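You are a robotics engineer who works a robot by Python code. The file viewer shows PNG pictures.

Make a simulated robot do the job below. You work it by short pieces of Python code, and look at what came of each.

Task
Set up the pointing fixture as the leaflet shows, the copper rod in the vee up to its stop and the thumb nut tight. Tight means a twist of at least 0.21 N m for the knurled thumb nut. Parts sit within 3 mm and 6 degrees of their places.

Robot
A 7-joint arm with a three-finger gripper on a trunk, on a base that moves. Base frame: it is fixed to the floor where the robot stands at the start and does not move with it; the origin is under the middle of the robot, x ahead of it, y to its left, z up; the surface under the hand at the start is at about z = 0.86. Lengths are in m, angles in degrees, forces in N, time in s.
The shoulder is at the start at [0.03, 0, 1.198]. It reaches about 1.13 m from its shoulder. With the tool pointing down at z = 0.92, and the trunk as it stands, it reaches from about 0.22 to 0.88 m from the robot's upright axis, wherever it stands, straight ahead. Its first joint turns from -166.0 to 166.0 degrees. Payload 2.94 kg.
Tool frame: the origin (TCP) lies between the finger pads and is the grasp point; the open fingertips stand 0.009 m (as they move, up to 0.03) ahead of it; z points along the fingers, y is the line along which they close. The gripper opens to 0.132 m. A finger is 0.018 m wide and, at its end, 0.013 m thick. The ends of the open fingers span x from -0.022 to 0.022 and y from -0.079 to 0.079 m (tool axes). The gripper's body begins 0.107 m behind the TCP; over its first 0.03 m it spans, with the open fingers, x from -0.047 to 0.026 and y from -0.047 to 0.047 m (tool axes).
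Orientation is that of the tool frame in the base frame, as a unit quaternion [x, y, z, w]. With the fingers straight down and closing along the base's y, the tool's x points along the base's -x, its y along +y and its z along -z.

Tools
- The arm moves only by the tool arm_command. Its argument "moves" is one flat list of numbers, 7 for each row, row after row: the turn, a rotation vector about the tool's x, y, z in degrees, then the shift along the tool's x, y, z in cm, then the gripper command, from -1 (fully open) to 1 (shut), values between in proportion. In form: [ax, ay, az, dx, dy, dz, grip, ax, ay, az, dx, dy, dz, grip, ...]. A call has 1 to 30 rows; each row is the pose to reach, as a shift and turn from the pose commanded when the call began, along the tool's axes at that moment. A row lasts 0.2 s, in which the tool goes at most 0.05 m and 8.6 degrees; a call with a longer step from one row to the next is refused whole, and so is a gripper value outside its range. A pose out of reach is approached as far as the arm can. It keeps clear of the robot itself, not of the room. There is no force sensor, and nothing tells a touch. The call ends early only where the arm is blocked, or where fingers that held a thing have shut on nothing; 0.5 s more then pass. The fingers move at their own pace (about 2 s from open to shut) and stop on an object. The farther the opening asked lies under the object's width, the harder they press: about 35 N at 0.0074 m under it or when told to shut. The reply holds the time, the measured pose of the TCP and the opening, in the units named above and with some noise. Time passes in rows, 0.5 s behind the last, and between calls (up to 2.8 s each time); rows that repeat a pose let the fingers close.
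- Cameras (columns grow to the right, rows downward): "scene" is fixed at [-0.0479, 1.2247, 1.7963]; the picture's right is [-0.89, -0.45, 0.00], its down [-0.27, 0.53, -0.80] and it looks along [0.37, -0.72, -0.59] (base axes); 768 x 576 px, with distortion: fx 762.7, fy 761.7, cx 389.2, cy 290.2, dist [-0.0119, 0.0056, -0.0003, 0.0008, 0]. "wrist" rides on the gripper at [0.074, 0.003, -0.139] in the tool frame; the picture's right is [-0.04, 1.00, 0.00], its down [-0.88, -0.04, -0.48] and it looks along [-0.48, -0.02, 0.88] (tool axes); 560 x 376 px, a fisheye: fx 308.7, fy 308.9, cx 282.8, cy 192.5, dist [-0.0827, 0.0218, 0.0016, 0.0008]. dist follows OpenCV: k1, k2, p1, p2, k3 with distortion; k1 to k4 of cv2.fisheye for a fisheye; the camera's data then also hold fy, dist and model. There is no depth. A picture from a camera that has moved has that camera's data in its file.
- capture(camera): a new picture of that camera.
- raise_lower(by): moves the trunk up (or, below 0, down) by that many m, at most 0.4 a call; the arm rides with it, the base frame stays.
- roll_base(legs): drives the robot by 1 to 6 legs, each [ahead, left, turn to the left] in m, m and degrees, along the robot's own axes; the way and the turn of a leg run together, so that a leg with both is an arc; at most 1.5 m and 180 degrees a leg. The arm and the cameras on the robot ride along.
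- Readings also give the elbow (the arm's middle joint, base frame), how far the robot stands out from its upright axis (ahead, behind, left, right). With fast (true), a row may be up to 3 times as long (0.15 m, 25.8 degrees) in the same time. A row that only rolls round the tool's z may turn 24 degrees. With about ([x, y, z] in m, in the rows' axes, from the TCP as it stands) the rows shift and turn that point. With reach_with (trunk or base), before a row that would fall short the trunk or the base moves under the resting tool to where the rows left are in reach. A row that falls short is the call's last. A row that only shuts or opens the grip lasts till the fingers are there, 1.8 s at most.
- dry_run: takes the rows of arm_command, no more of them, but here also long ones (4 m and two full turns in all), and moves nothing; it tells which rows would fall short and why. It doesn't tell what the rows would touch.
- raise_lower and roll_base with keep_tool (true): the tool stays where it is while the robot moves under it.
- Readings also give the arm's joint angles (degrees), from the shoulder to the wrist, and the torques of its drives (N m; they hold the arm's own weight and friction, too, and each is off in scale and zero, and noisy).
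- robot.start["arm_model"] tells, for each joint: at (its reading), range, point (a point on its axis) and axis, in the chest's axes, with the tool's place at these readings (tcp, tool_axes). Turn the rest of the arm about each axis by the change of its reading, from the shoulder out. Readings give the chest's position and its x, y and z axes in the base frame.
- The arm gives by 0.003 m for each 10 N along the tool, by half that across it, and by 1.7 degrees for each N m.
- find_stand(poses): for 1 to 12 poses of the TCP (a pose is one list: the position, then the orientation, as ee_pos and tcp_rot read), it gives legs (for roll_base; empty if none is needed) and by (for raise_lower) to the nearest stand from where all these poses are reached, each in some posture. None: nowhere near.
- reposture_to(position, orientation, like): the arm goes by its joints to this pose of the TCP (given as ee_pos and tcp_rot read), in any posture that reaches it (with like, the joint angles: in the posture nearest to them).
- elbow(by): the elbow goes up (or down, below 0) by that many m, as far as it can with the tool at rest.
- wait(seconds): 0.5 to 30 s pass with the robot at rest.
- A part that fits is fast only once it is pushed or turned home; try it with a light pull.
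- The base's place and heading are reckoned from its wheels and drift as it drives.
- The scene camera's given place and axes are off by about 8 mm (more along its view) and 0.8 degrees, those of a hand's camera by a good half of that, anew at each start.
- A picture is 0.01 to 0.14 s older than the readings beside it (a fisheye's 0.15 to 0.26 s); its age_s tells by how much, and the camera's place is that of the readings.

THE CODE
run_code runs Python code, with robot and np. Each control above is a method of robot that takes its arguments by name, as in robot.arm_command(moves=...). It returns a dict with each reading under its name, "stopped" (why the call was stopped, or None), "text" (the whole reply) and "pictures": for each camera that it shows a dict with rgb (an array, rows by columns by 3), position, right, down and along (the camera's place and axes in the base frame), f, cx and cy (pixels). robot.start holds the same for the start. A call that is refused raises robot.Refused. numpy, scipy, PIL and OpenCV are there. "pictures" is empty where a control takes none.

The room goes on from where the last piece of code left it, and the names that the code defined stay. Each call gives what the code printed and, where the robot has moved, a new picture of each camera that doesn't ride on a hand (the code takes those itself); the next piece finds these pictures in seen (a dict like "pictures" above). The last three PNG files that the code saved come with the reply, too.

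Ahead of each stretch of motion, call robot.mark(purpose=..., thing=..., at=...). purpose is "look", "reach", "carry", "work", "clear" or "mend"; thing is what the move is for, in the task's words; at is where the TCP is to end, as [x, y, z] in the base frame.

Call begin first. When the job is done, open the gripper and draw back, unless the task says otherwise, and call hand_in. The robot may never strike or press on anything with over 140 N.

Request:
begin()

```text
The code runs in /workdir/runs/start0.
time: 0.0
ee_pos: [0.5167, -0.1733, 1.1554]
tcp_rot: [0.0, 1.0, 0.0, -0.001]
gripper_width: 0.1319
joint angles: [19.8, 2.9, 21.0, 97.9, 0.1, 58.1, -19.8]
joint torques: [-1.08, -24.02, -21.05, -13.86, 0.03, 0.31, -0.1]
elbow: [0.1617, -0.0483, 1.611]
trunk travel left (down, up): [-0.262, 0.278]
robot x, y, heading: [0.0004, 0.0011, 0.0]
stands out: [0.577, 0.27, 0.273, 0.27]
chest position: [0.005, -0.0007, 1.1979]
chest axes: [[1.0, 0.0, -0.0037], [0.0, 1.0, 0.0002], [0.0037, -0.0002, 1.0]]
at 0 s; pictures: scene
```

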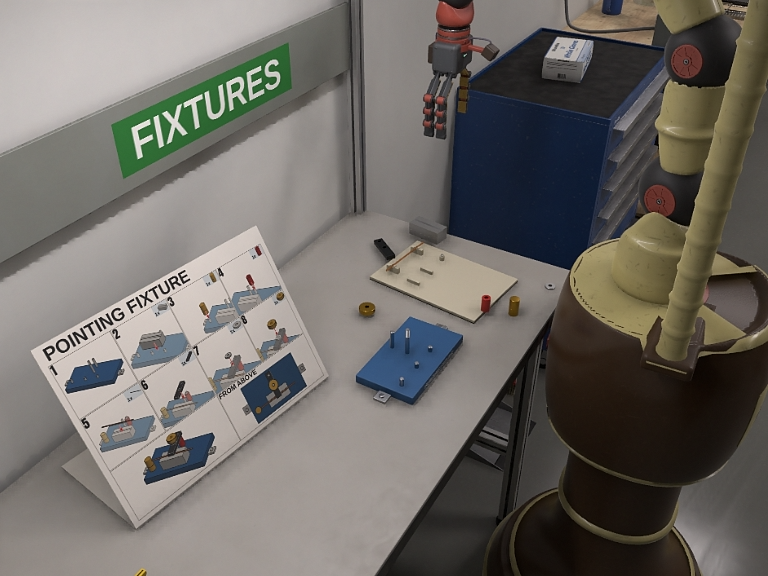

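```python
import numpy as np, cv2
from PIL import Image
print(robot.start.keys())
for k,v in robot.start.items():
    if k not in('pictures','text'): print(k,v)
s=robot.capture(camera='scene'); w=robot.capture(camera='wrist')
S=s['pictures']['scene']; W=w['pictures']['wrist']
print({k:v for k,v in S.items() if k!='rgb'})
print({k:v for k,v in W.items() if k!='rgb'})
def crop(P,box,sc,name):
    im=Image.fromarray(np.asarray(P['rgb'] if isinstance(P,dict) else P).astype(np.uint8)).crop(box)
    im=im.resize((int(im.width*sc),int(im.height*sc)),Image.LANCZOS); im.save(name); return im
crop(S,(20,215,340,535),4,'leaf.png')
crop(S,(340,200,580,420),5,'parts.png')
crop(W,(0,0,560,376),2,'w.png')
```

```text
dict_keys(['stopped', 'text', 'time', 'ee_pos', 'tcp_rot', 'gripper_width', 'joint angles', 'joint torques', 'elbow', 'trunk travel left (down, up)', 'robot x, y, heading', 'stands out', 'chest position', 'chest axes', 'pictures', 'arm_model'])
stopped None
time 0.0
ee_pos [0.5167, -0.1733, 1.1554]
tcp_rot [0.0, 1.0, 0.0, -0.001]
gripper_width 0.1319
joint angles [19.8, 2.9, 21.0, 97.9, 0.1, 58.1, -19.8]
joint torques [-1.08, -24.02, -21.05, -13.86, 0.03, 0.31, -0.1]
elbow [0.1617, -0.0483, 1.611]
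trunk travel left (down, up) [-0.262, 0.278]
robot x, y, heading [0.0004, 0.0011, 0.0]
stands out [0.577, 0.27, 0.273, 0.27]
chest position [0.005, -0.0007, 1.1979]
chest axes [[1.0, 0.0, -0.0037], [0.0, 1.0, 0.0002], [0.0037, -0.0002, 1.0]]
arm_model {'at': [19.78, 2.86, 20.98, 97.93, 0.06, 58.09, -19.8], 'range': [[-164.0, 164.0], [-84.0, 118.0], [-26.0, 95.0], [2.0, 147.0], [-164.0, 164.0], [-115.0, 115.0], [-172.0, 172.0]], 'point': [[0.0262, 0.0002, -0.1768], [0.0256, 0.0002, 0.0012], [0.0352, -0.0035, 0.2245], [0.1553, -0.0469, 0.4127], [0.2818, -0.0923, 0.379], [0.5069, -0.1731, 0.2321], [0.5073, -0.1731, 0.1621]], 'axis': [[0.0037, -0.0002, -1.0], [0.3383, 0.941, 0.0011], [0.3383, 0.941, 0.0011], [0.3383, 0.941, 0.0011], [0.802, -0.2878, -0.5234], [0.3388, 0.9408, 0.0019], [0.0063, -0.0002, -1.0]], 'slides': [False, False, False, False, False, False, False], 'tcp': [0.5086, -0.1731, -0.0359], 'tool_axes': [[-1.0, 0.0, -0.0063], [0.0, 1.0, -0.0002], [0.0063, -0.0002, -1.0]]}
{'position': array([-0.0479,  1.2247,  1.7963]), 'right': array([-0.8908, -0.4544,  0.    ]), 'down': array([-0.27  ,  0.5292, -0.8044]), 'along': array([ 0.3655, -0.7165, -0.5941]), 'f': 762.7, 'cx': 389.2, 'cy': 290.2, 'fy': 761.7, 'dist': array([-0.0119,  0.0056, -0.0003,  0.0008,  0.    ]), 'model': 'radial', 'age_s': 0.03}
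{'position': array([ 0.445 , -0.1714,  1.2951]), 'right': array([ 0.0415,  0.9992, -0.    ]), 'down': array([ 0.879 , -0.0365,  0.4755]), 'along': array([ 0.4751, -0.0197, -0.8797]), 'f': 308.7, 'cx': 282.8, 'cy': 192.5, 'fy': 308.9, 'dist': array([-0.0827,  0.0218,  0.0016,  0.0008]), 'model': 'fisheye', 'age_s': 0.206}
at 0 s; pictures: leaf.png, parts.png, w.png
```

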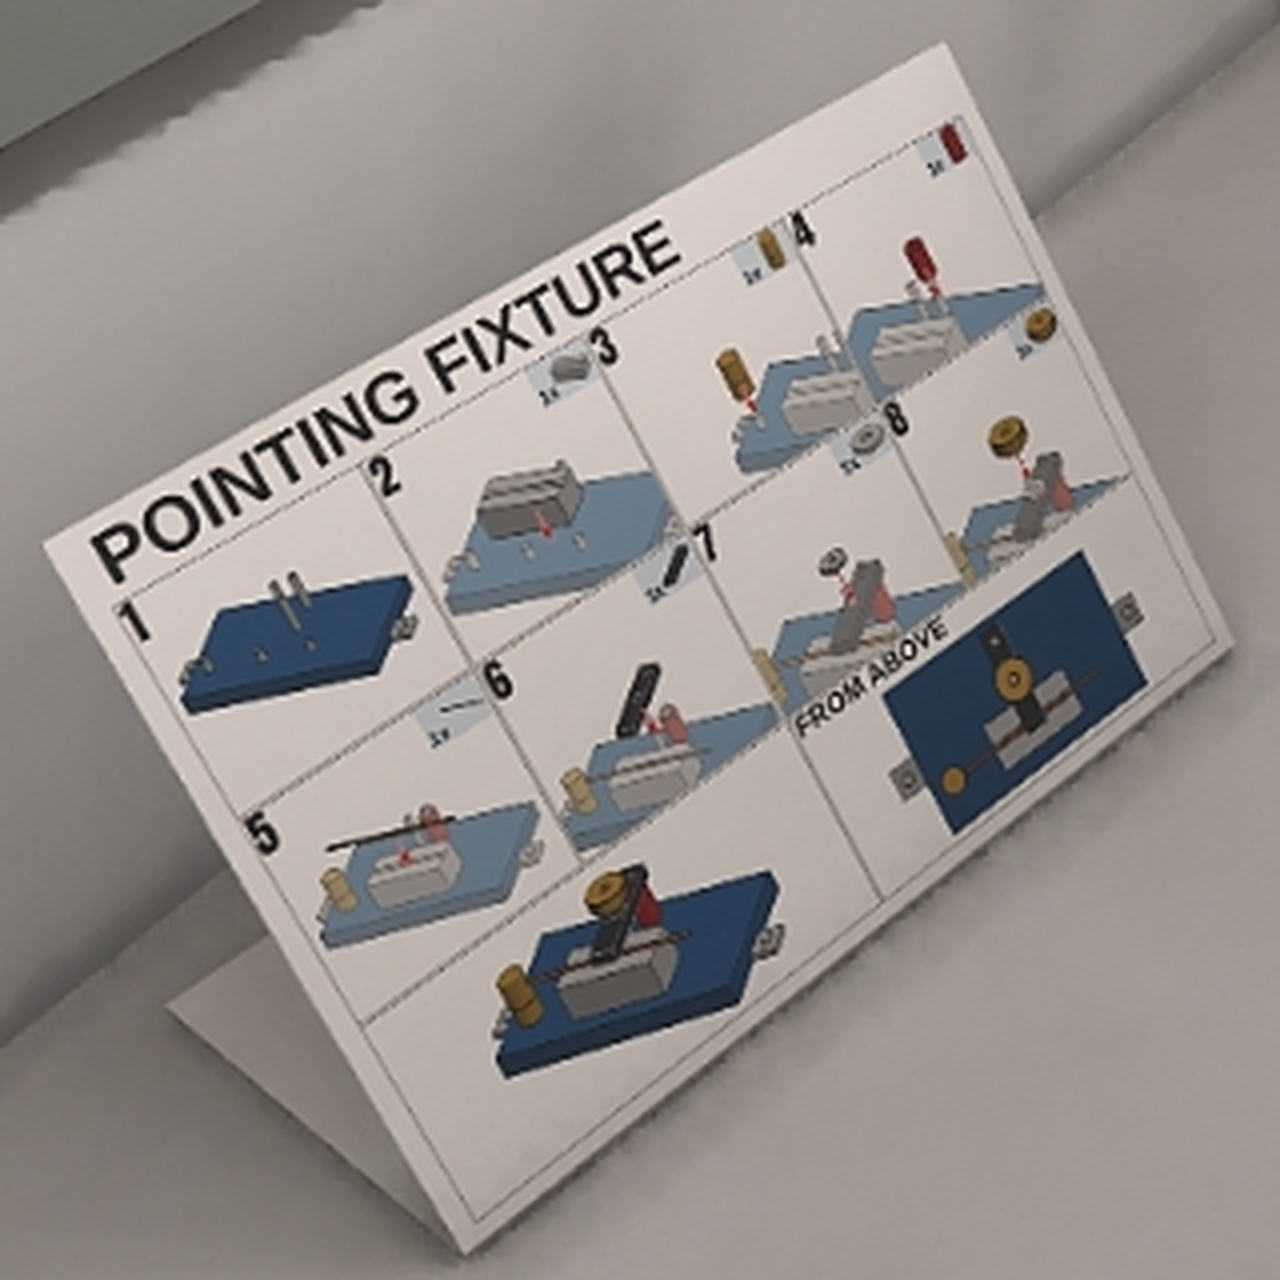

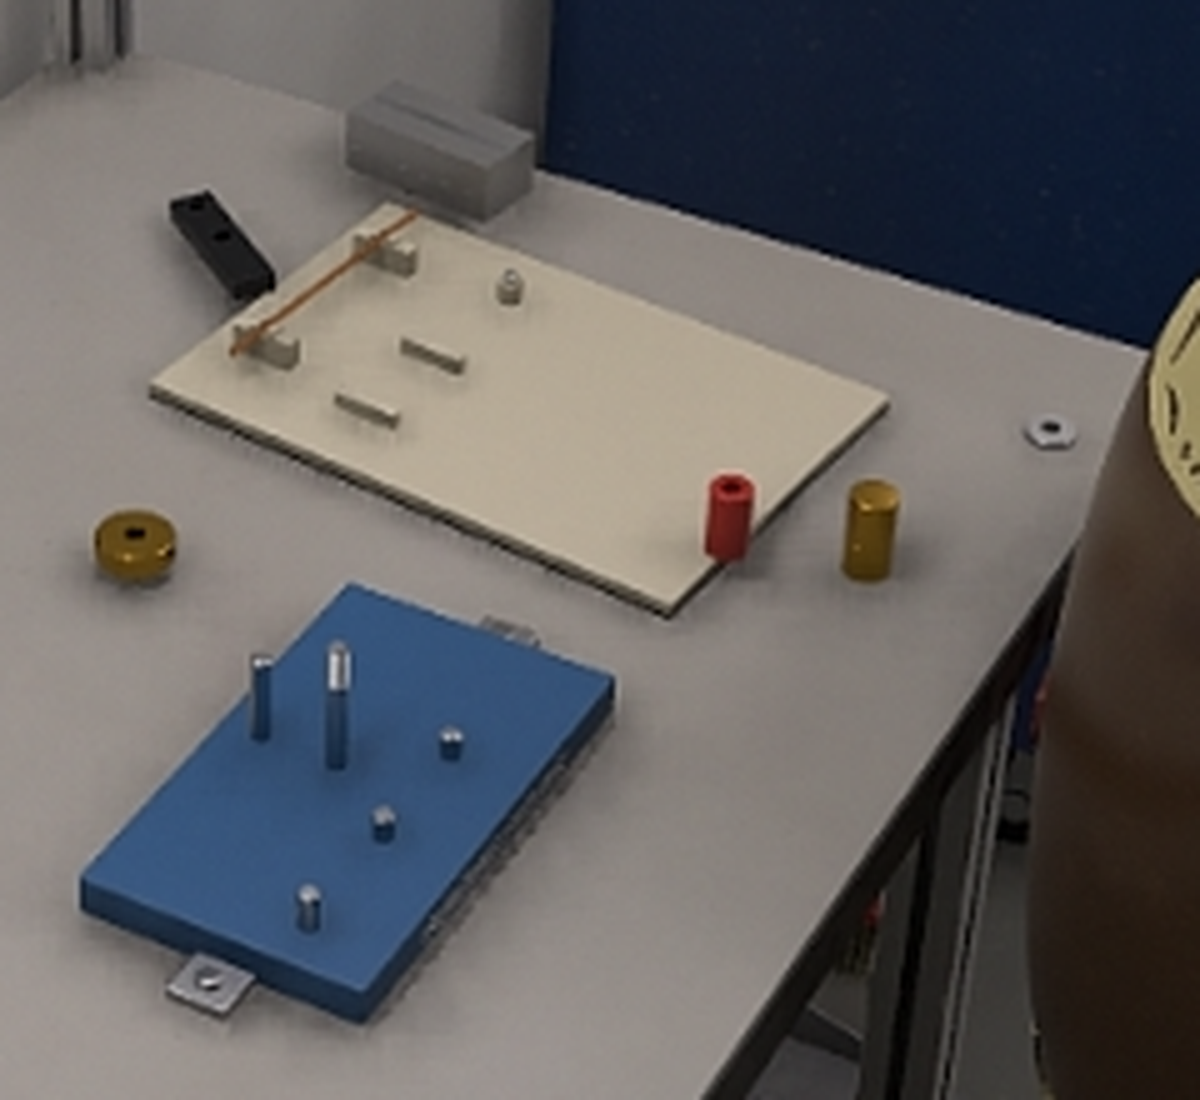

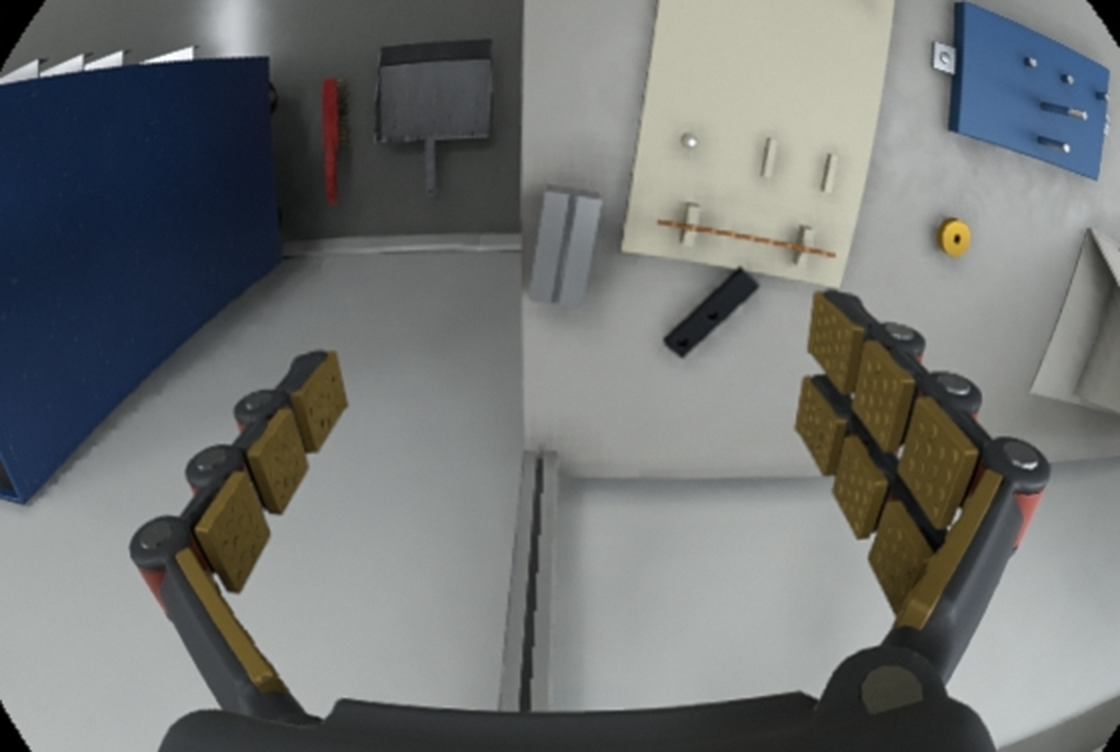

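```python
import time
from scipy.spatial.transform import Rotation as Rot
def cap(cam,n=6):
    acc=None;Ps=[];rs=[]
    for i in range(n):
        r=robot.capture(camera=cam);P=r['pictures'][cam];Ps.append(P);rs.append(r)
    P=dict(Ps[-1]);P['rgb']=np.mean([p['rgb'].astype(float) for p in Ps],0)
    for k in('position','right','down','along'): P[k]=np.mean([p[k] for p in Ps],0)
    if 'ee_pos' in rs[0]:
        P['ee']=np.mean([r['ee_pos'] for r in rs],0)
        P['R']=Rot.from_quat([r['tcp_rot'] for r in rs]).mean().as_matrix()
        P['w']=np.mean([r['gripper_width'] for r in rs])
        P['t']=rs[-1]['time']
    return P
t0=time.time()
S0=cap('scene',16);W0=cap('wrist',12)
print(time.time()-t0, s.keys(), s['text'])
def ray(P,uv):
    uv=np.asarray(uv,float).reshape(-1,1,2)
    K=np.array([[P['f'],0,P['cx']],[0,P['fy'],P['cy']],[0,0,1]])
    if P['model']=='fisheye': n=cv2.fisheye.undistortPoints(uv,K,np.array(P['dist'],float))
    else: n=cv2.undistortPoints(uv,K,np.array(P['dist'],float))
    n=n.reshape(-1,2)
    d=n[:,:1]*P['right']+n[:,1:]*P['down']+P['along']
    return d/np.linalg.norm(d,axis=1,keepdims=True)
def onz(P,uv,z):
    d=ray(P,uv);t=(z-P['position'][2])/d[:,2]
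    return np.squeeze(P['position']+d*t[:,None])
def proj(P,X):
    X=np.asarray(X,float).reshape(-1,3)-P['position']
    c=np.stack([X@P['right'],X@P['down'],X@P['along']],1)
    K=np.array([[P['f'],0,P['cx']],[0,P['fy'],P['cy']],[0,0,1]])
    if P['model']=='fisheye':
        r=np.hypot(c[:,0],c[:,1])+1e-12;th=np.arctan2(r,c[:,2]);k=P['dist']
        td=th*(1+k[0]*th**2+k[1]*th**4+k[2]*th**6+k[3]*th**8)
        return np.stack([P['cx']+P['f']*td*c[:,0]/r,P['cy']+P['fy']*td*c[:,1]/r],1)
    u,_=cv2.projectPoints(c.reshape(-1,1,3),np.zeros(3),np.zeros(3),K,np.array(P['dist'],float))
    return u.reshape(-1,2)
src=np.float32([[45,542],[945,42],[1236,645],[466,1253]])/4+np.float32([20,215])-0.5
H=cv2.getPerspectiveTransform(src,np.float32([[0,0],[1600,0],[1600,1200],[0,1200]]))
L=cv2.warpPerspective(S0['rgb'].astype(np.float32),H,(1600,1200),flags=cv2.INTER_LANCZOS4)
Image.fromarray(np.clip(L*1.25,0,255).astype(np.uint8)).save('leaf.png')
np.set_printoptions(precision=4,suppress=True)
def sp(u,v): return (340+u/5-0.5,200+v/5-0.5)
for n,(u,v) in dict(red=(728,552),brass=(867,570),washer=(1050,435),nut=(136,570),bA=(82,912),bB=(362,1022),bC=(613,708),vee1=(346,166),vee2=(485,221),vee3=(533,187),mat1=(151,398),mat2=(670,617),mat3=(889,408)).items(): print(n,onz(S0,sp(u,v),0.86))
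crop(W0,(250,0,560,200),5,'w.png')
crop(S0,(340,200,580,420),6,'parts.png')
```

```text
11.904387712478638 dict_keys(['stopped', 'text', 'taken', 'pictures']) taken
red [0.3275 0.0676 0.86  ]
brass [0.2741 0.0534 0.86  ]
washer [ 0.237  -0.0675  0.86  ]
nut [0.5325 0.1852 0.86  ]
bA [0.456  0.3671 0.86  ]
bB [0.3437 0.3713 0.86  ]
bC [0.3312 0.1775 0.86  ]
vee1 [ 0.5895 -0.1236  0.86  ]
vee2 [ 0.5134 -0.1101  0.86  ]
vee3 [ 0.5056 -0.1461  0.86  ]
mat1 [0.5827 0.079  0.86  ]
mat2 [0.3326 0.1166 0.86  ]
mat3 [ 0.3031 -0.0554  0.86  ]
at 0 s; pictures: leaf.png, w.png, parts.png
```

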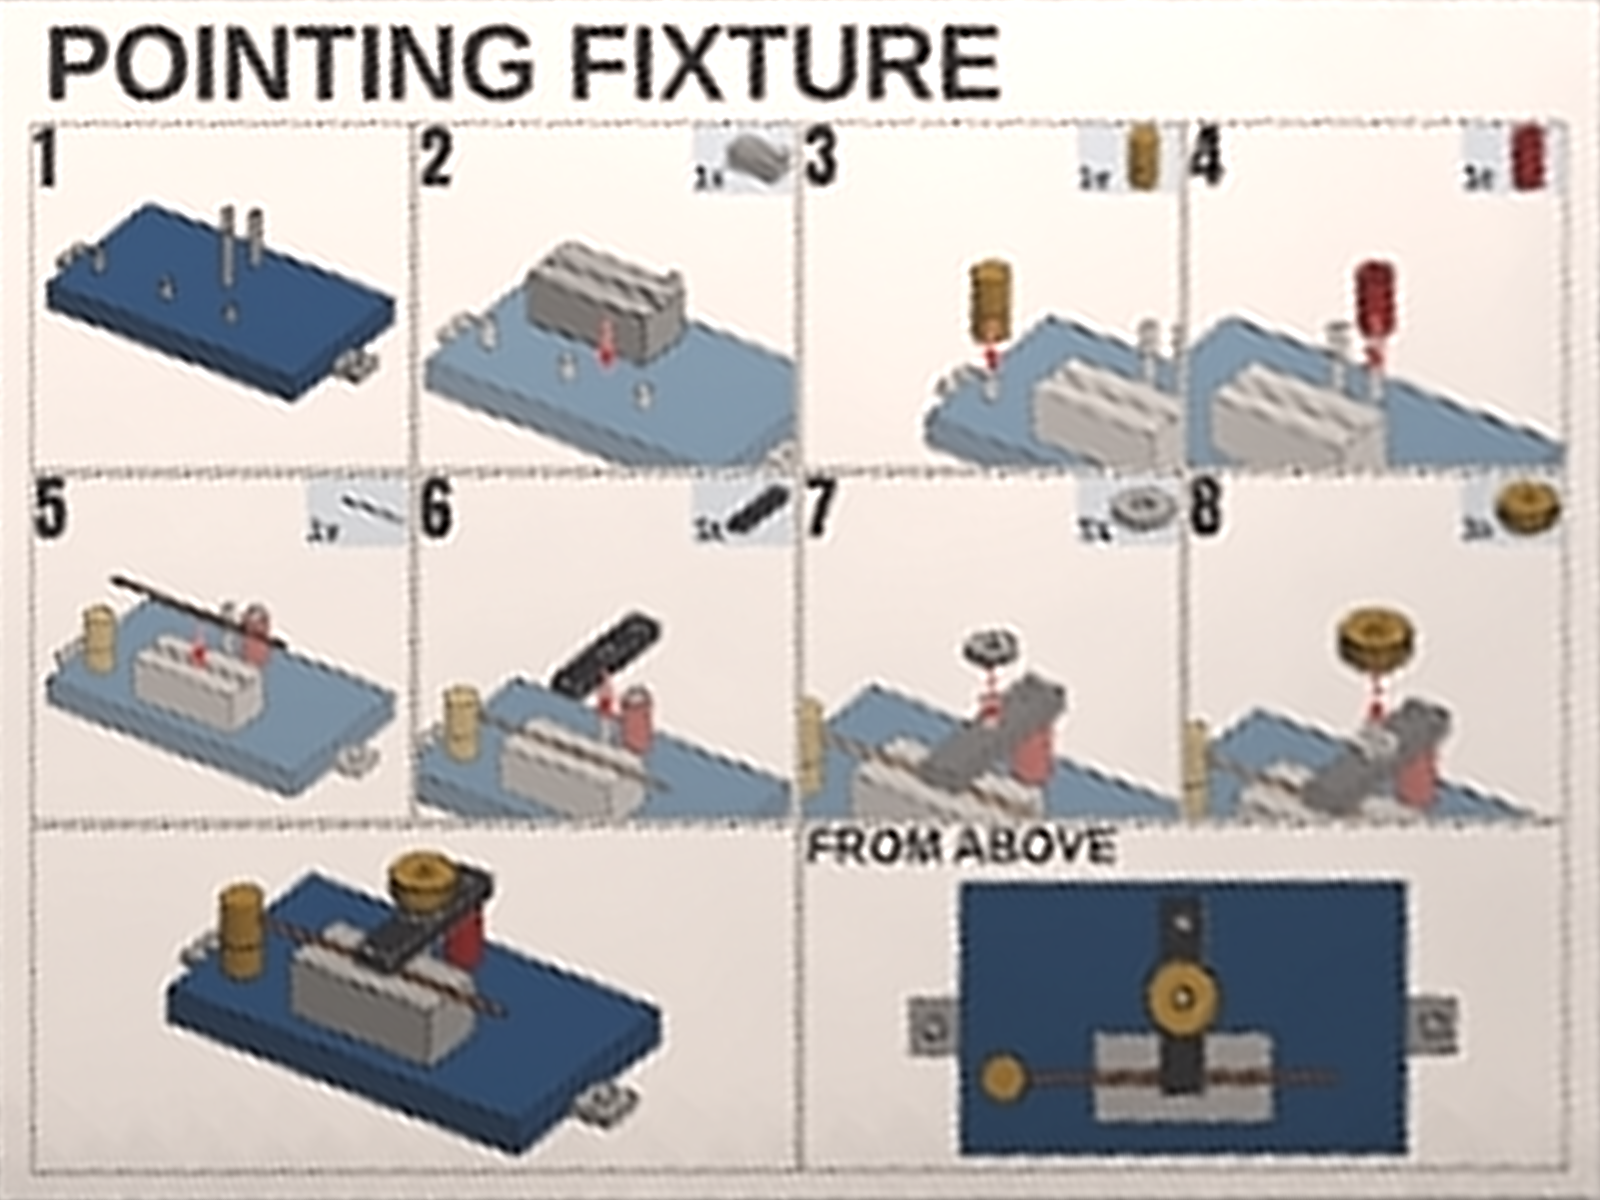

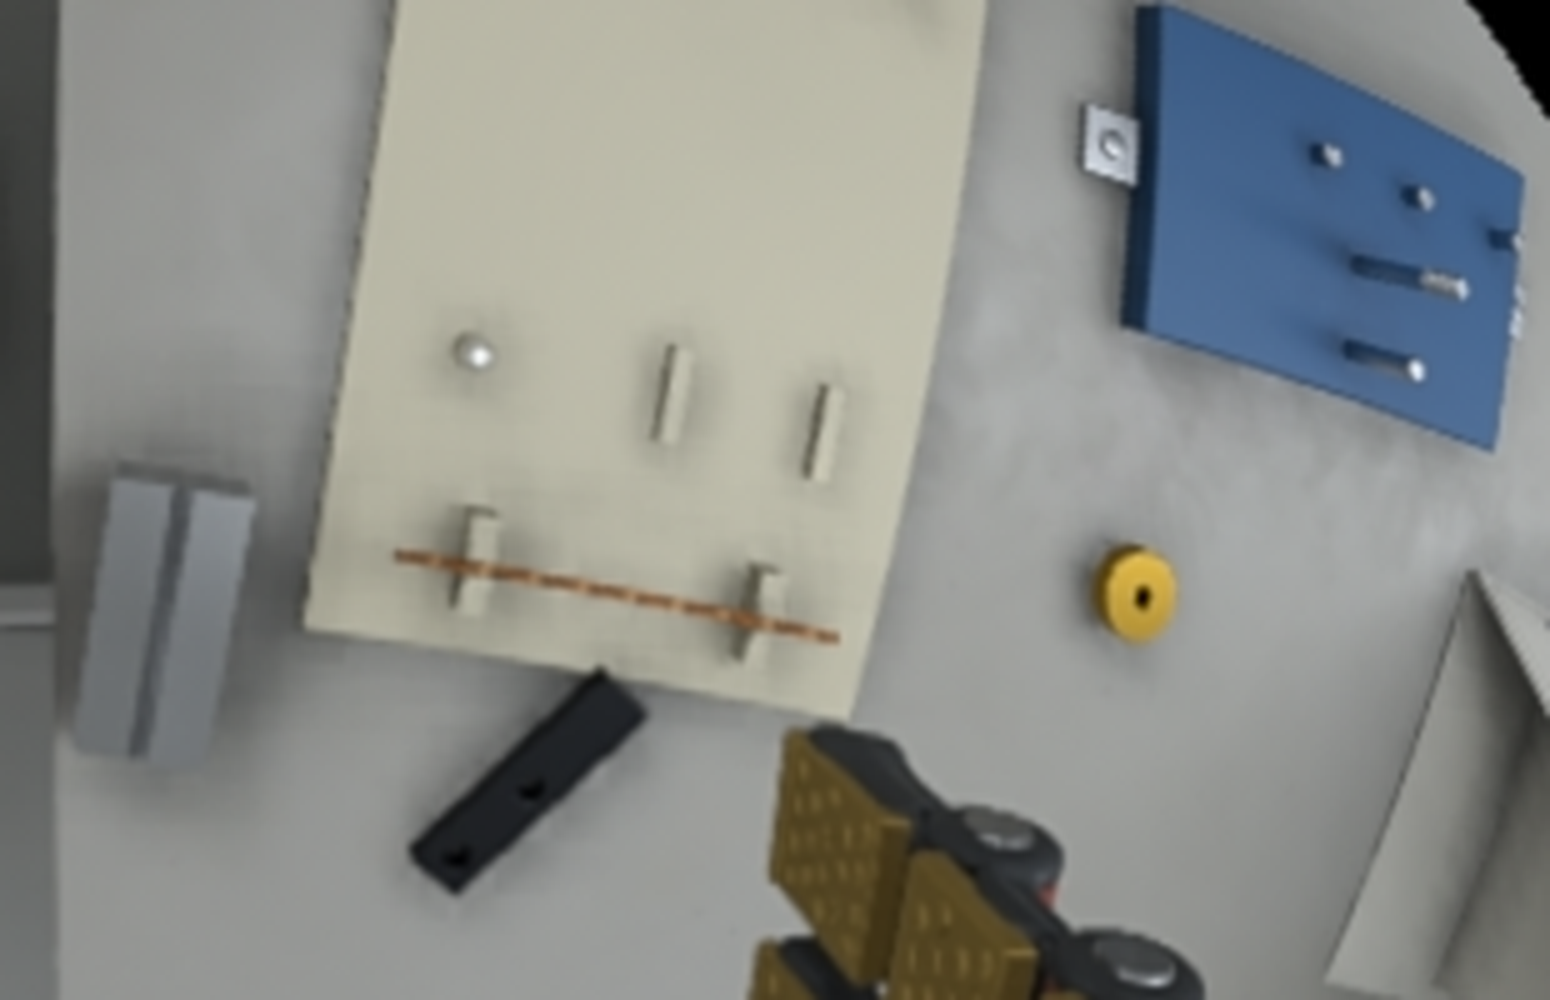

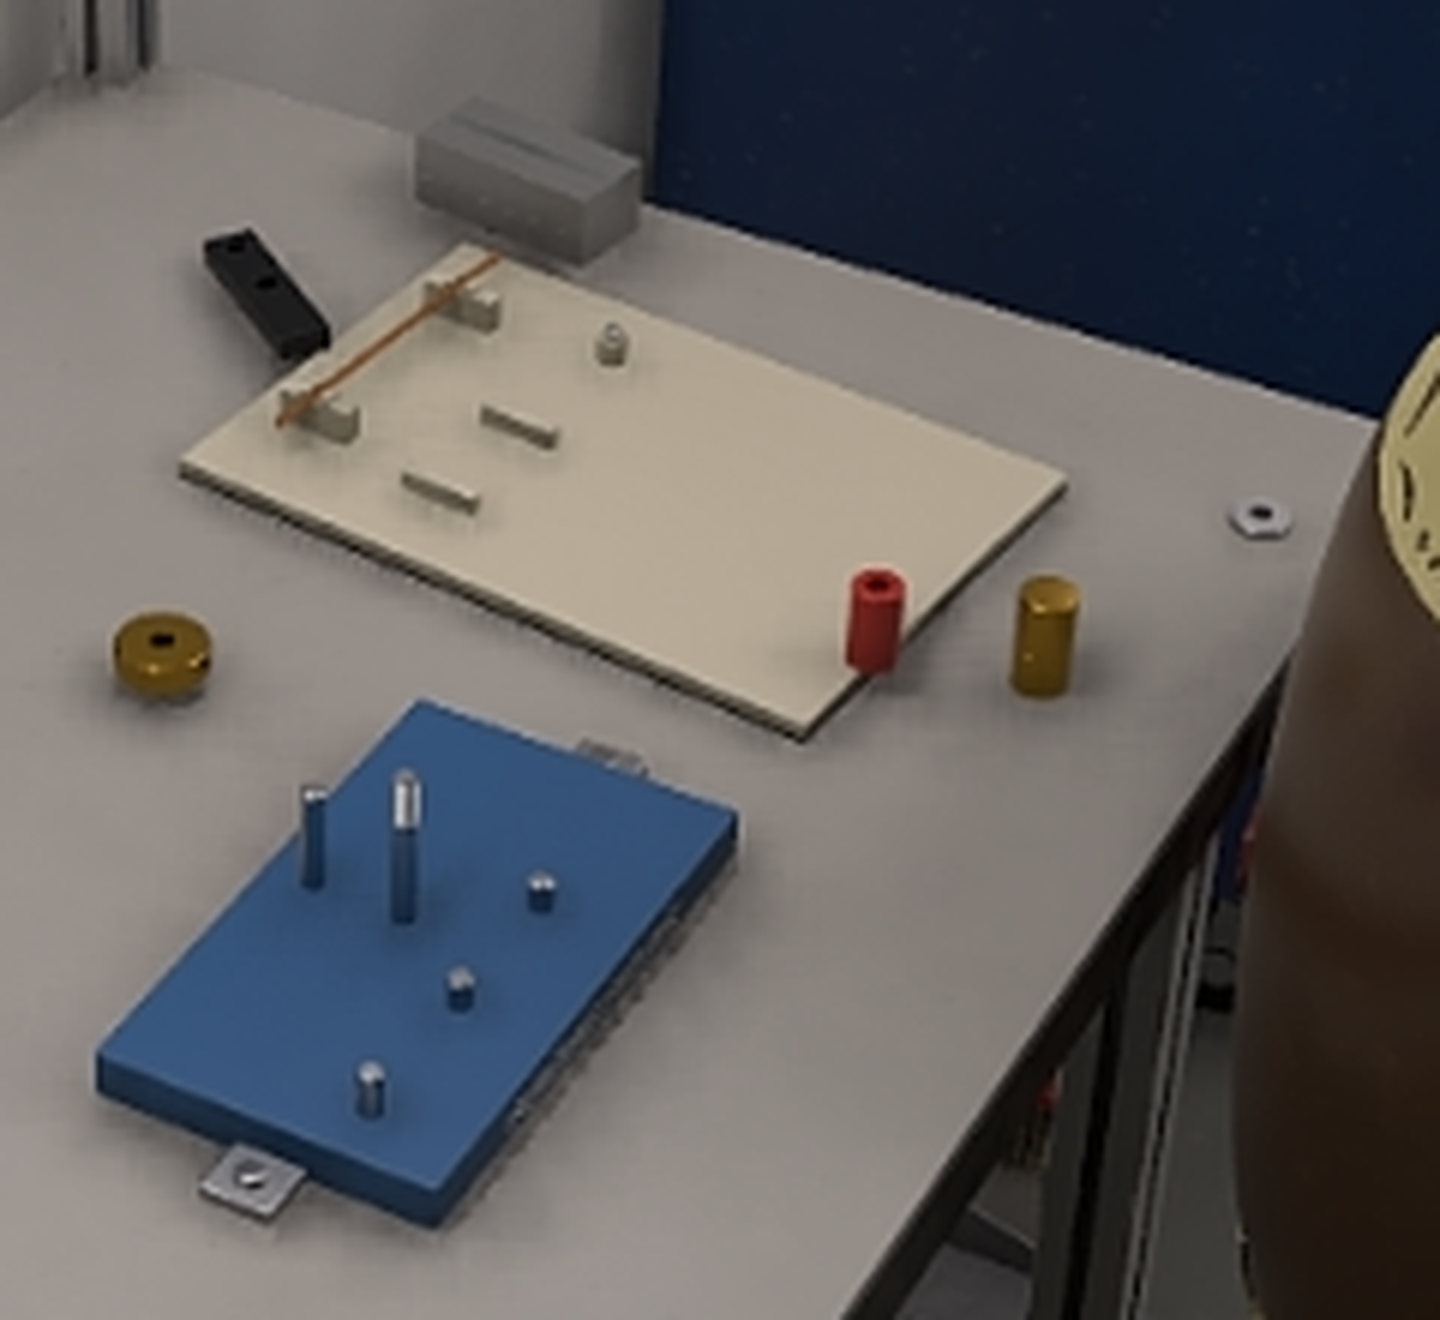

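```python
def wp(x,y): return (250+x/5-0.5,y/5-0.5)
def sp6(x,y): return (340+x/6-0.5,200+y/6-0.5)
pairs=dict(matA=((305,628),(466,243)),matB=((850,720),(180,462)),rodA=((395,555),(499,258)),rodB=((838,638),(279,424)),ball=((478,355),(613,333)),
pNm=((1163,5),(738,815)),pFm=((1146,332),(421,699)),pFp=((1494,451),(97,1054)),pNp=((1524,178),(436,1190)),
pin1=((1331,156),(541,881)),pin2=((1424,199),(460,977)),pinS=((1518,242),(370,1071)),stud=((1461,289),(406,776)),heel=((1416,370),(314,793)),
nut=((1143,597),(162,639)),sh1=((531,790),(265,283)),sh2=((458,857),(235,246)),v1=((113,476),(641,163)),v2=((254,496),(582,202)),v3=((207,767),(415,137)),v4=((73,750),(474,98)))
def tri(obs):
    A=np.zeros((3,3));b=np.zeros(3)
    for P,uv in obs:
        d=ray(P,uv)[0];M=np.eye(3)-np.outer(d,d);A+=M;b+=M@P['position']
    return np.linalg.solve(A,b)
from scipy.optimize import least_squares
def adj(P,c):
    # c: shift (cam axes, m), rotvec (cam axes, rad)
    M=np.stack([P['right'],P['down'],P['along']],1)
    U,_,Vt=np.linalg.svd(M);M=U@Vt
    Q=dict(P);Q['position']=P['position']+M@c[:3];M2=M@Rot.from_rotvec(c[3:6]).as_matrix()
    Q['right'],Q['down'],Q['along']=M2.T
    return Q
names=list(pairs)
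X0=np.array([tri([(W0,wp(*pairs[n][0])),(S0,sp6(*pairs[n][1]))]) for n in names])
uw=np.array([wp(*pairs[n][0]) for n in names]);us=np.array([sp6(*pairs[n][1]) for n in names])
def f(p):
    X=p[12:].reshape(-1,3)
    return np.r_[(proj(adj(W0,p[:6]),X)-uw).ravel()/0.4,(proj(adj(S0,p[6:12]),X)-us).ravel()/0.4,p[:3]/0.003,p[3:6]/0.005,p[6:9]/0.006,p[9:12]/0.009]
o=least_squares(f,np.r_[np.zeros(12),X0.ravel()],x_scale=0.001)
print(o.cost,o.x[:12])
for n,x in zip(names,o.x[12:].reshape(-1,3)):print(n,x)
cw=o.x[:6].copy();cs=o.x[6:12].copy()
for i in range(4):
    P=robot.capture(camera='wrist')['pictures']['wrist'];print(P['position'],P['right'],P['along'],repr(P['position'][0]))
crop(S0,(0,0,768,576),2,'s.png')
crop(W0,(0,130,560,376),3,'w.png')
```

```text
6.161142990069829 [ 0.0001 -0.0006  0.0005  0.0002  0.0006 -0.0028 -0.0009 -0.003  -0.0008
  0.0089  0.0035  0.0046]
matA [ 0.5682 -0.1361  0.8615]
matB [0.5974 0.0424 0.861 ]
rodA [ 0.5431 -0.1116  0.8755]
rodB [0.5652 0.0269 0.8776]
ball [ 0.4853 -0.0875  0.8727]
pNm [0.3384 0.1499 0.871 ]
pFm [0.4546 0.1417 0.8719]
pFp [0.4661 0.3422 0.8726]
pNp [0.3507 0.35   0.8733]
pin1 [0.3755 0.2204 0.8825]
pin2 [0.3786 0.2729 0.8831]
pinS [0.3816 0.3282 0.8888]
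stud [0.4112 0.2452 0.9294]
heel [0.4433 0.2437 0.9102]
nut [0.5458 0.1511 0.872 ]
sh1 [ 0.6188 -0.0674  0.8678]
sh2 [ 0.6421 -0.0889  0.8652]
v1 [ 0.5175 -0.1888  0.8821]
v2 [ 0.5247 -0.151   0.883 ]
v3 [ 0.6033 -0.1661  0.8828]
v4 [ 0.5964 -0.2041  0.8826]
[ 0.445  -0.1714  1.2951] [ 0.0415  0.9992 -0.    ] [ 0.4751 -0.0197 -0.8797] np.float64(0.445)
[ 0.445  -0.1714  1.2951] [ 0.0415  0.9992 -0.    ] [ 0.4751 -0.0197 -0.8797] np.float64(0.445)
[ 0.445  -0.1714  1.2951] [ 0.0415  0.9992 -0.    ] [ 0.4751 -0.0197 -0.8797] np.float64(0.445)
[ 0.445  -0.1714  1.2951] [ 0.0415  0.9992 -0.    ] [ 0.4751 -0.0197 -0.8797] np.float64(0.445)
at 0 s; pictures: s.png, w.png
```

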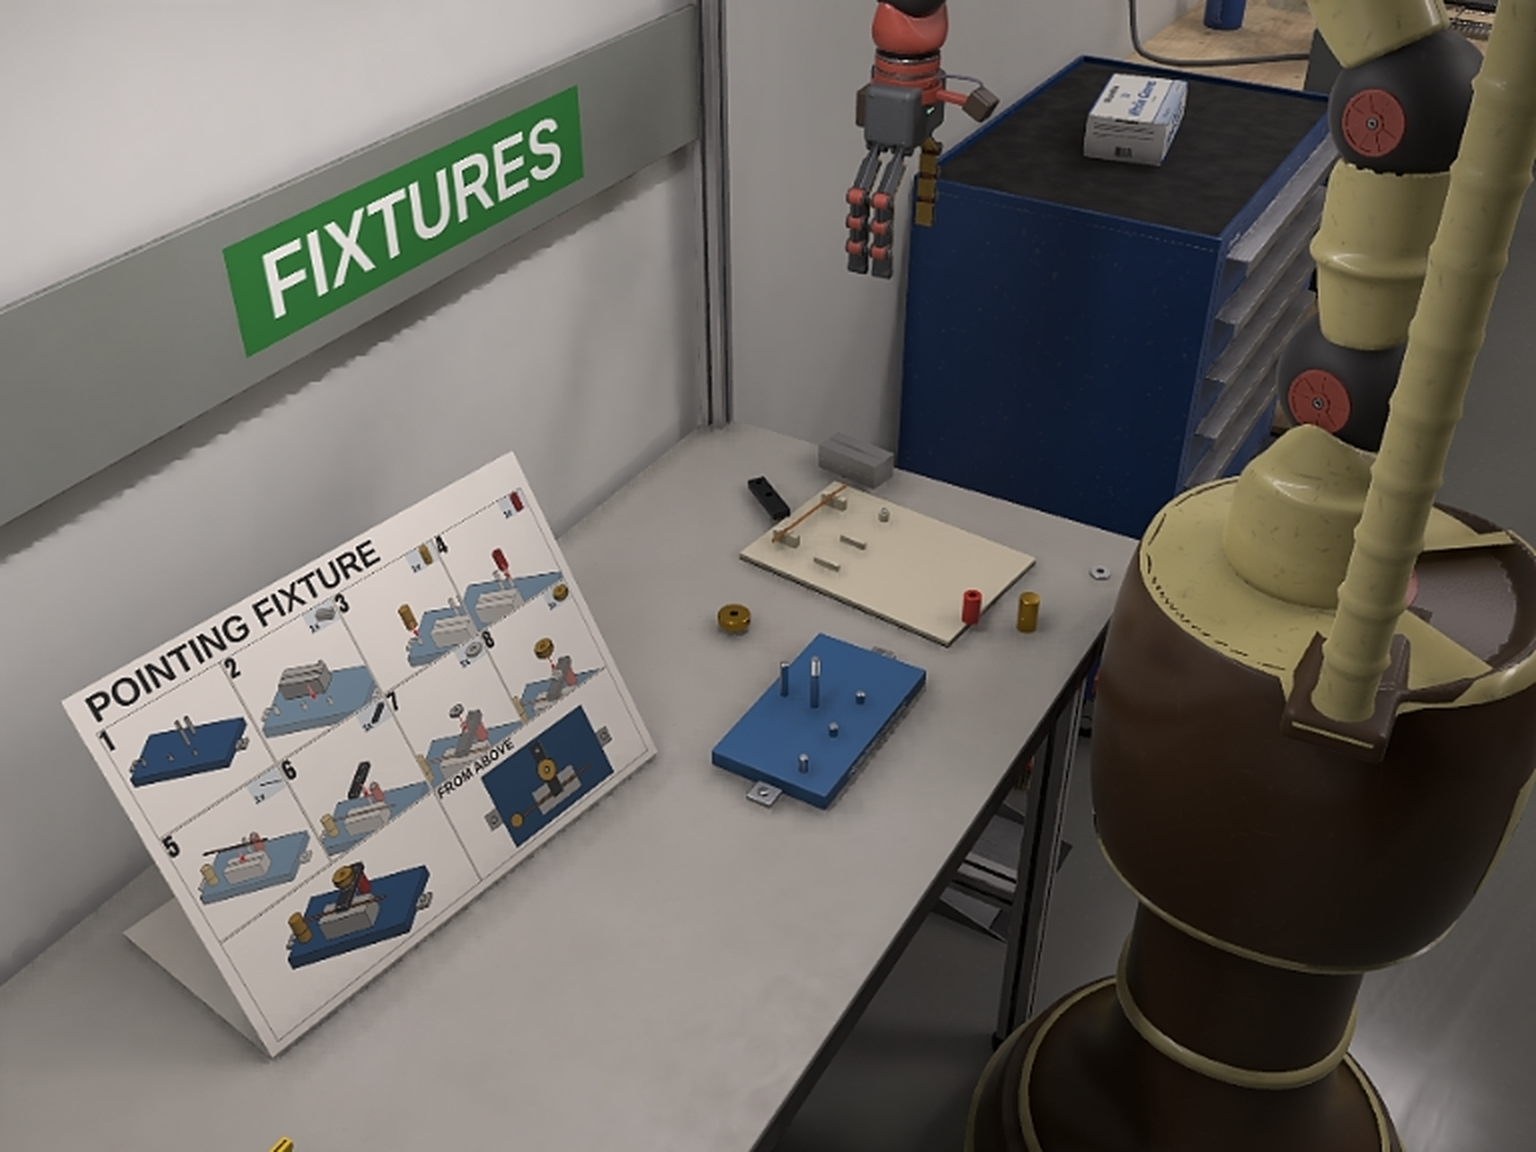

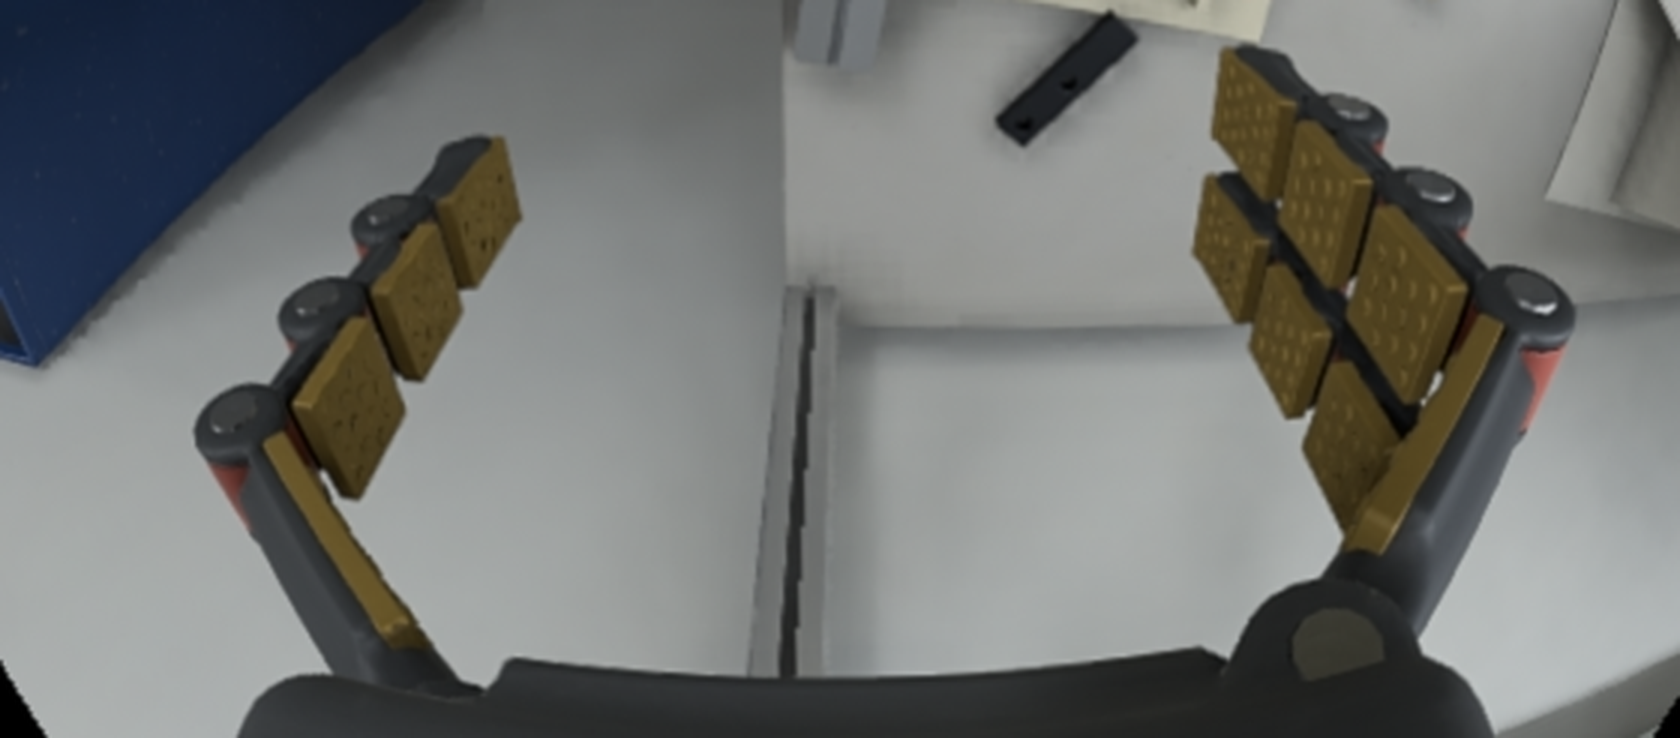

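```python
from scipy.spatial.transform import Slerp
D0=np.diag([-1.,1,-1])
def RY(psi): return Rot.from_euler('z',psi,degrees=True).as_matrix()@D0
cmd=dict(p=np.array(robot.start['ee_pos']),R=RY(0),w=0.132)
LOG=[]
def g_of(w): return float(np.clip(1-2*w/0.132,-1,1))
def rows_of(poses):
    out=[]
    for p,R,w in poses:
        out+=list(Rot.from_matrix(cmd['R'].T@R).as_rotvec(degrees=True))+list(100*cmd['R'].T@(np.asarray(p)-cmd['p']))+[g_of(w)]
    return [float(x) for x in out]
def yaw_of(R): return np.degrees(np.arctan2(-R[0,1],R[1,1]))
def report(r):
    global last
    last=r
    R=Rot.from_quat(r['tcp_rot']).as_matrix()
    LOG.append((dict(p=cmd['p'].copy(),R=cmd['R'].copy(),w=cmd['w']),{k:v for k,v in r.items() if k!='pictures'}))
    print('t',r['time'],'stop',r['stopped'],'ee',r['ee_pos'],'err mm',np.round(1000*(np.array(r['ee_pos'])-cmd['p']),1),'rot err',np.round(Rot.from_matrix(R@cmd['R'].T).as_rotvec(degrees=True),2),'yaw',round(yaw_of(R),2),'w',r['gripper_width'])
    print('   q',r['joint angles'],'tau',r['joint torques'],'base',r['robot x, y, heading'],'chest',r['chest position'])
def send(poses,**kw):
    assert len(poses)<=30
    r=robot.arm_command(moves=rows_of(poses),**kw)
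    cmd['p']=np.array(poses[-1][0],float);cmd['R']=poses[-1][1].copy();cmd['w']=poses[-1][2]
    report(r)
    if r['stopped']: print(r['text'])
    return r
def path(pts,R1=None,w1=None,v=0.04,rot=8.0,blend=0.04,rspan=(0,1),wspan=(0,1),psi=None,nmin=2):
    # smooth path from the commanded pose through pts (corners rounded), eased in and out
    P=[cmd['p']]+[np.asarray(p,float) for p in pts]
    dense=[P[0]]
    for i in range(1,len(P)-1):
        a,b,c=P[i-1],P[i],P[i+1];la,lc=np.linalg.norm(b-a),np.linalg.norm(c-b)
        s=b+(a-b)/la*min(blend,la*0.5);e=b+(c-b)/lc*min(blend,lc*0.5)
        for t in np.linspace(0,1,20): dense.append((1-t)**2*s+2*t*(1-t)*b+t*t*e)
    dense.append(P[-1]);dense=np.array(dense)
    L=np.r_[0,np.cumsum(np.linalg.norm(np.diff(dense,axis=0),axis=1))]
    if psi is not None: R1=RY(psi)
    if R1 is None: R1=cmd['R']
    if w1 is None: w1=cmd['w']
    rv=Rot.from_matrix(R1@cmd['R'].T).as_rotvec()
    tt=np.linspace(0,1,401);vel=np.minimum(1,np.minimum(tt,1-tt)/0.25+0.08);ss=np.r_[0,np.cumsum((vel[1:]+vel[:-1])/2)];ss/=ss[-1]
    for n in range(nmin,200):
        T=np.linspace(0,1,n+1);s=np.interp(T,tt,ss)
        X=np.stack([np.interp(s*L[-1],L,dense[:,k]) for k in range(3)],1)
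        fr=np.clip((s-rspan[0])/(rspan[1]-rspan[0]),0,1);fw=np.clip((s-wspan[0])/(wspan[1]-wspan[0]),0,1)
        if np.linalg.norm(np.diff(X,axis=0),axis=1).max()<=v and np.degrees(np.linalg.norm(rv))*np.diff(fr).max()<=rot: break
    return [(X[i],Rot.from_rotvec(rv*fr[i]).as_matrix()@cmd['R'],cmd['w']+(w1-cmd['w'])*fw[i]) for i in range(1,n+1)]
def go(pts,**kw):
    ps=path(pts,**kw)
    print(len(ps),'rows')
    assert len(ps)<=30
    return send(ps)
V={}
def look(name,n=6):
    P=cap('wrist',n);P['ee']=np.array(last['ee_pos']);P['R']=Rot.from_quat(last['tcp_rot']).as_matrix();P['w']=last['gripper_width']
    P['cp']=cmd['p'].copy();P['cR']=cmd['R'].copy()
    V[name]=P
    M=np.stack([P['right'],P['down'],P['along']],1)
    print('cam in tool',P['R'].T@(P['position']-P['ee']),Rot.from_matrix(P['R'].T@M).as_rotvec(degrees=True))
    crop(P,(0,0,560,376),3,'w.png');return P
W0.update(ee=np.array(robot.start['ee_pos']),R=Rot.from_quat(robot.start['tcp_rot']).as_matrix(),w=0.1319,cp=cmd['p'].copy(),cR=cmd['R'].copy());V['w0']=W0
M=np.stack([W0['right'],W0['down'],W0['along']],1);print(W0['R'].T@(W0['position']-W0['ee']),Rot.from_matrix(W0['R'].T@M).as_rotvec(degrees=True))
def dry(p,psi,w=0.1):
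    R=RY(psi) if np.isscalar(psi) else psi
    print(p,psi,robot.dry_run(moves=rows_of([(np.array(p),R,w)]))['text'])
dry([0.56,-0.178,0.89],79);dry([0.377,0.247,0.91],-3);dry([0.283,0.025,0.90],0);dry([0.283,0.025,0.90],-90);dry([0.245,-0.10,0.886],0);dry([0.245,-0.10,0.886],-90);dry([0.62,-0.067,0.888],-43)
robot.mark(purpose='reach',thing='vee block',at=[0.5605,-0.1775,0.89])
go([[0.5605,-0.1775,0.97]],psi=79.1,w1=0.108)
look('v1')
```

```text
[ 0.072   0.0019 -0.1396] [-22.0065 -22.9306  90.2862]
[0.56, -0.178, 0.89] 79 every row is in reach
[0.377, 0.247, 0.91] -3 every row is in reach
[0.283, 0.025, 0.9] 0 every row is in reach
[0.283, 0.025, 0.9] -90 every row is in reach
[0.245, -0.1, 0.886] 0 every row is in reach
[0.245, -0.1, 0.886] -90 every row is in reach
[0.62, -0.067, 0.888] -43 every row is in reach
13 rows
t 3.7 stop None ee [0.5591, -0.1773, 0.9732] err mm [-1.4  0.2  3.2] rot err [-0.32  0.03 -0.22] yaw 78.88 w 0.1093
   q [18.5, 17.1, 29.5, 93.8, -0.4, 39.3, -97.1] tau [-0.08, -30.39, -22.11, -12.11, -0.14, 0.42, -0.12] base [0.0004, 0.0011, 0.0] chest [0.0051, -0.0005, 1.1967]
cam in tool [ 0.0747  0.0022 -0.1371] [-22.0075 -22.9432  90.4223]
at 4 s; pictures: scene, w.png
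```

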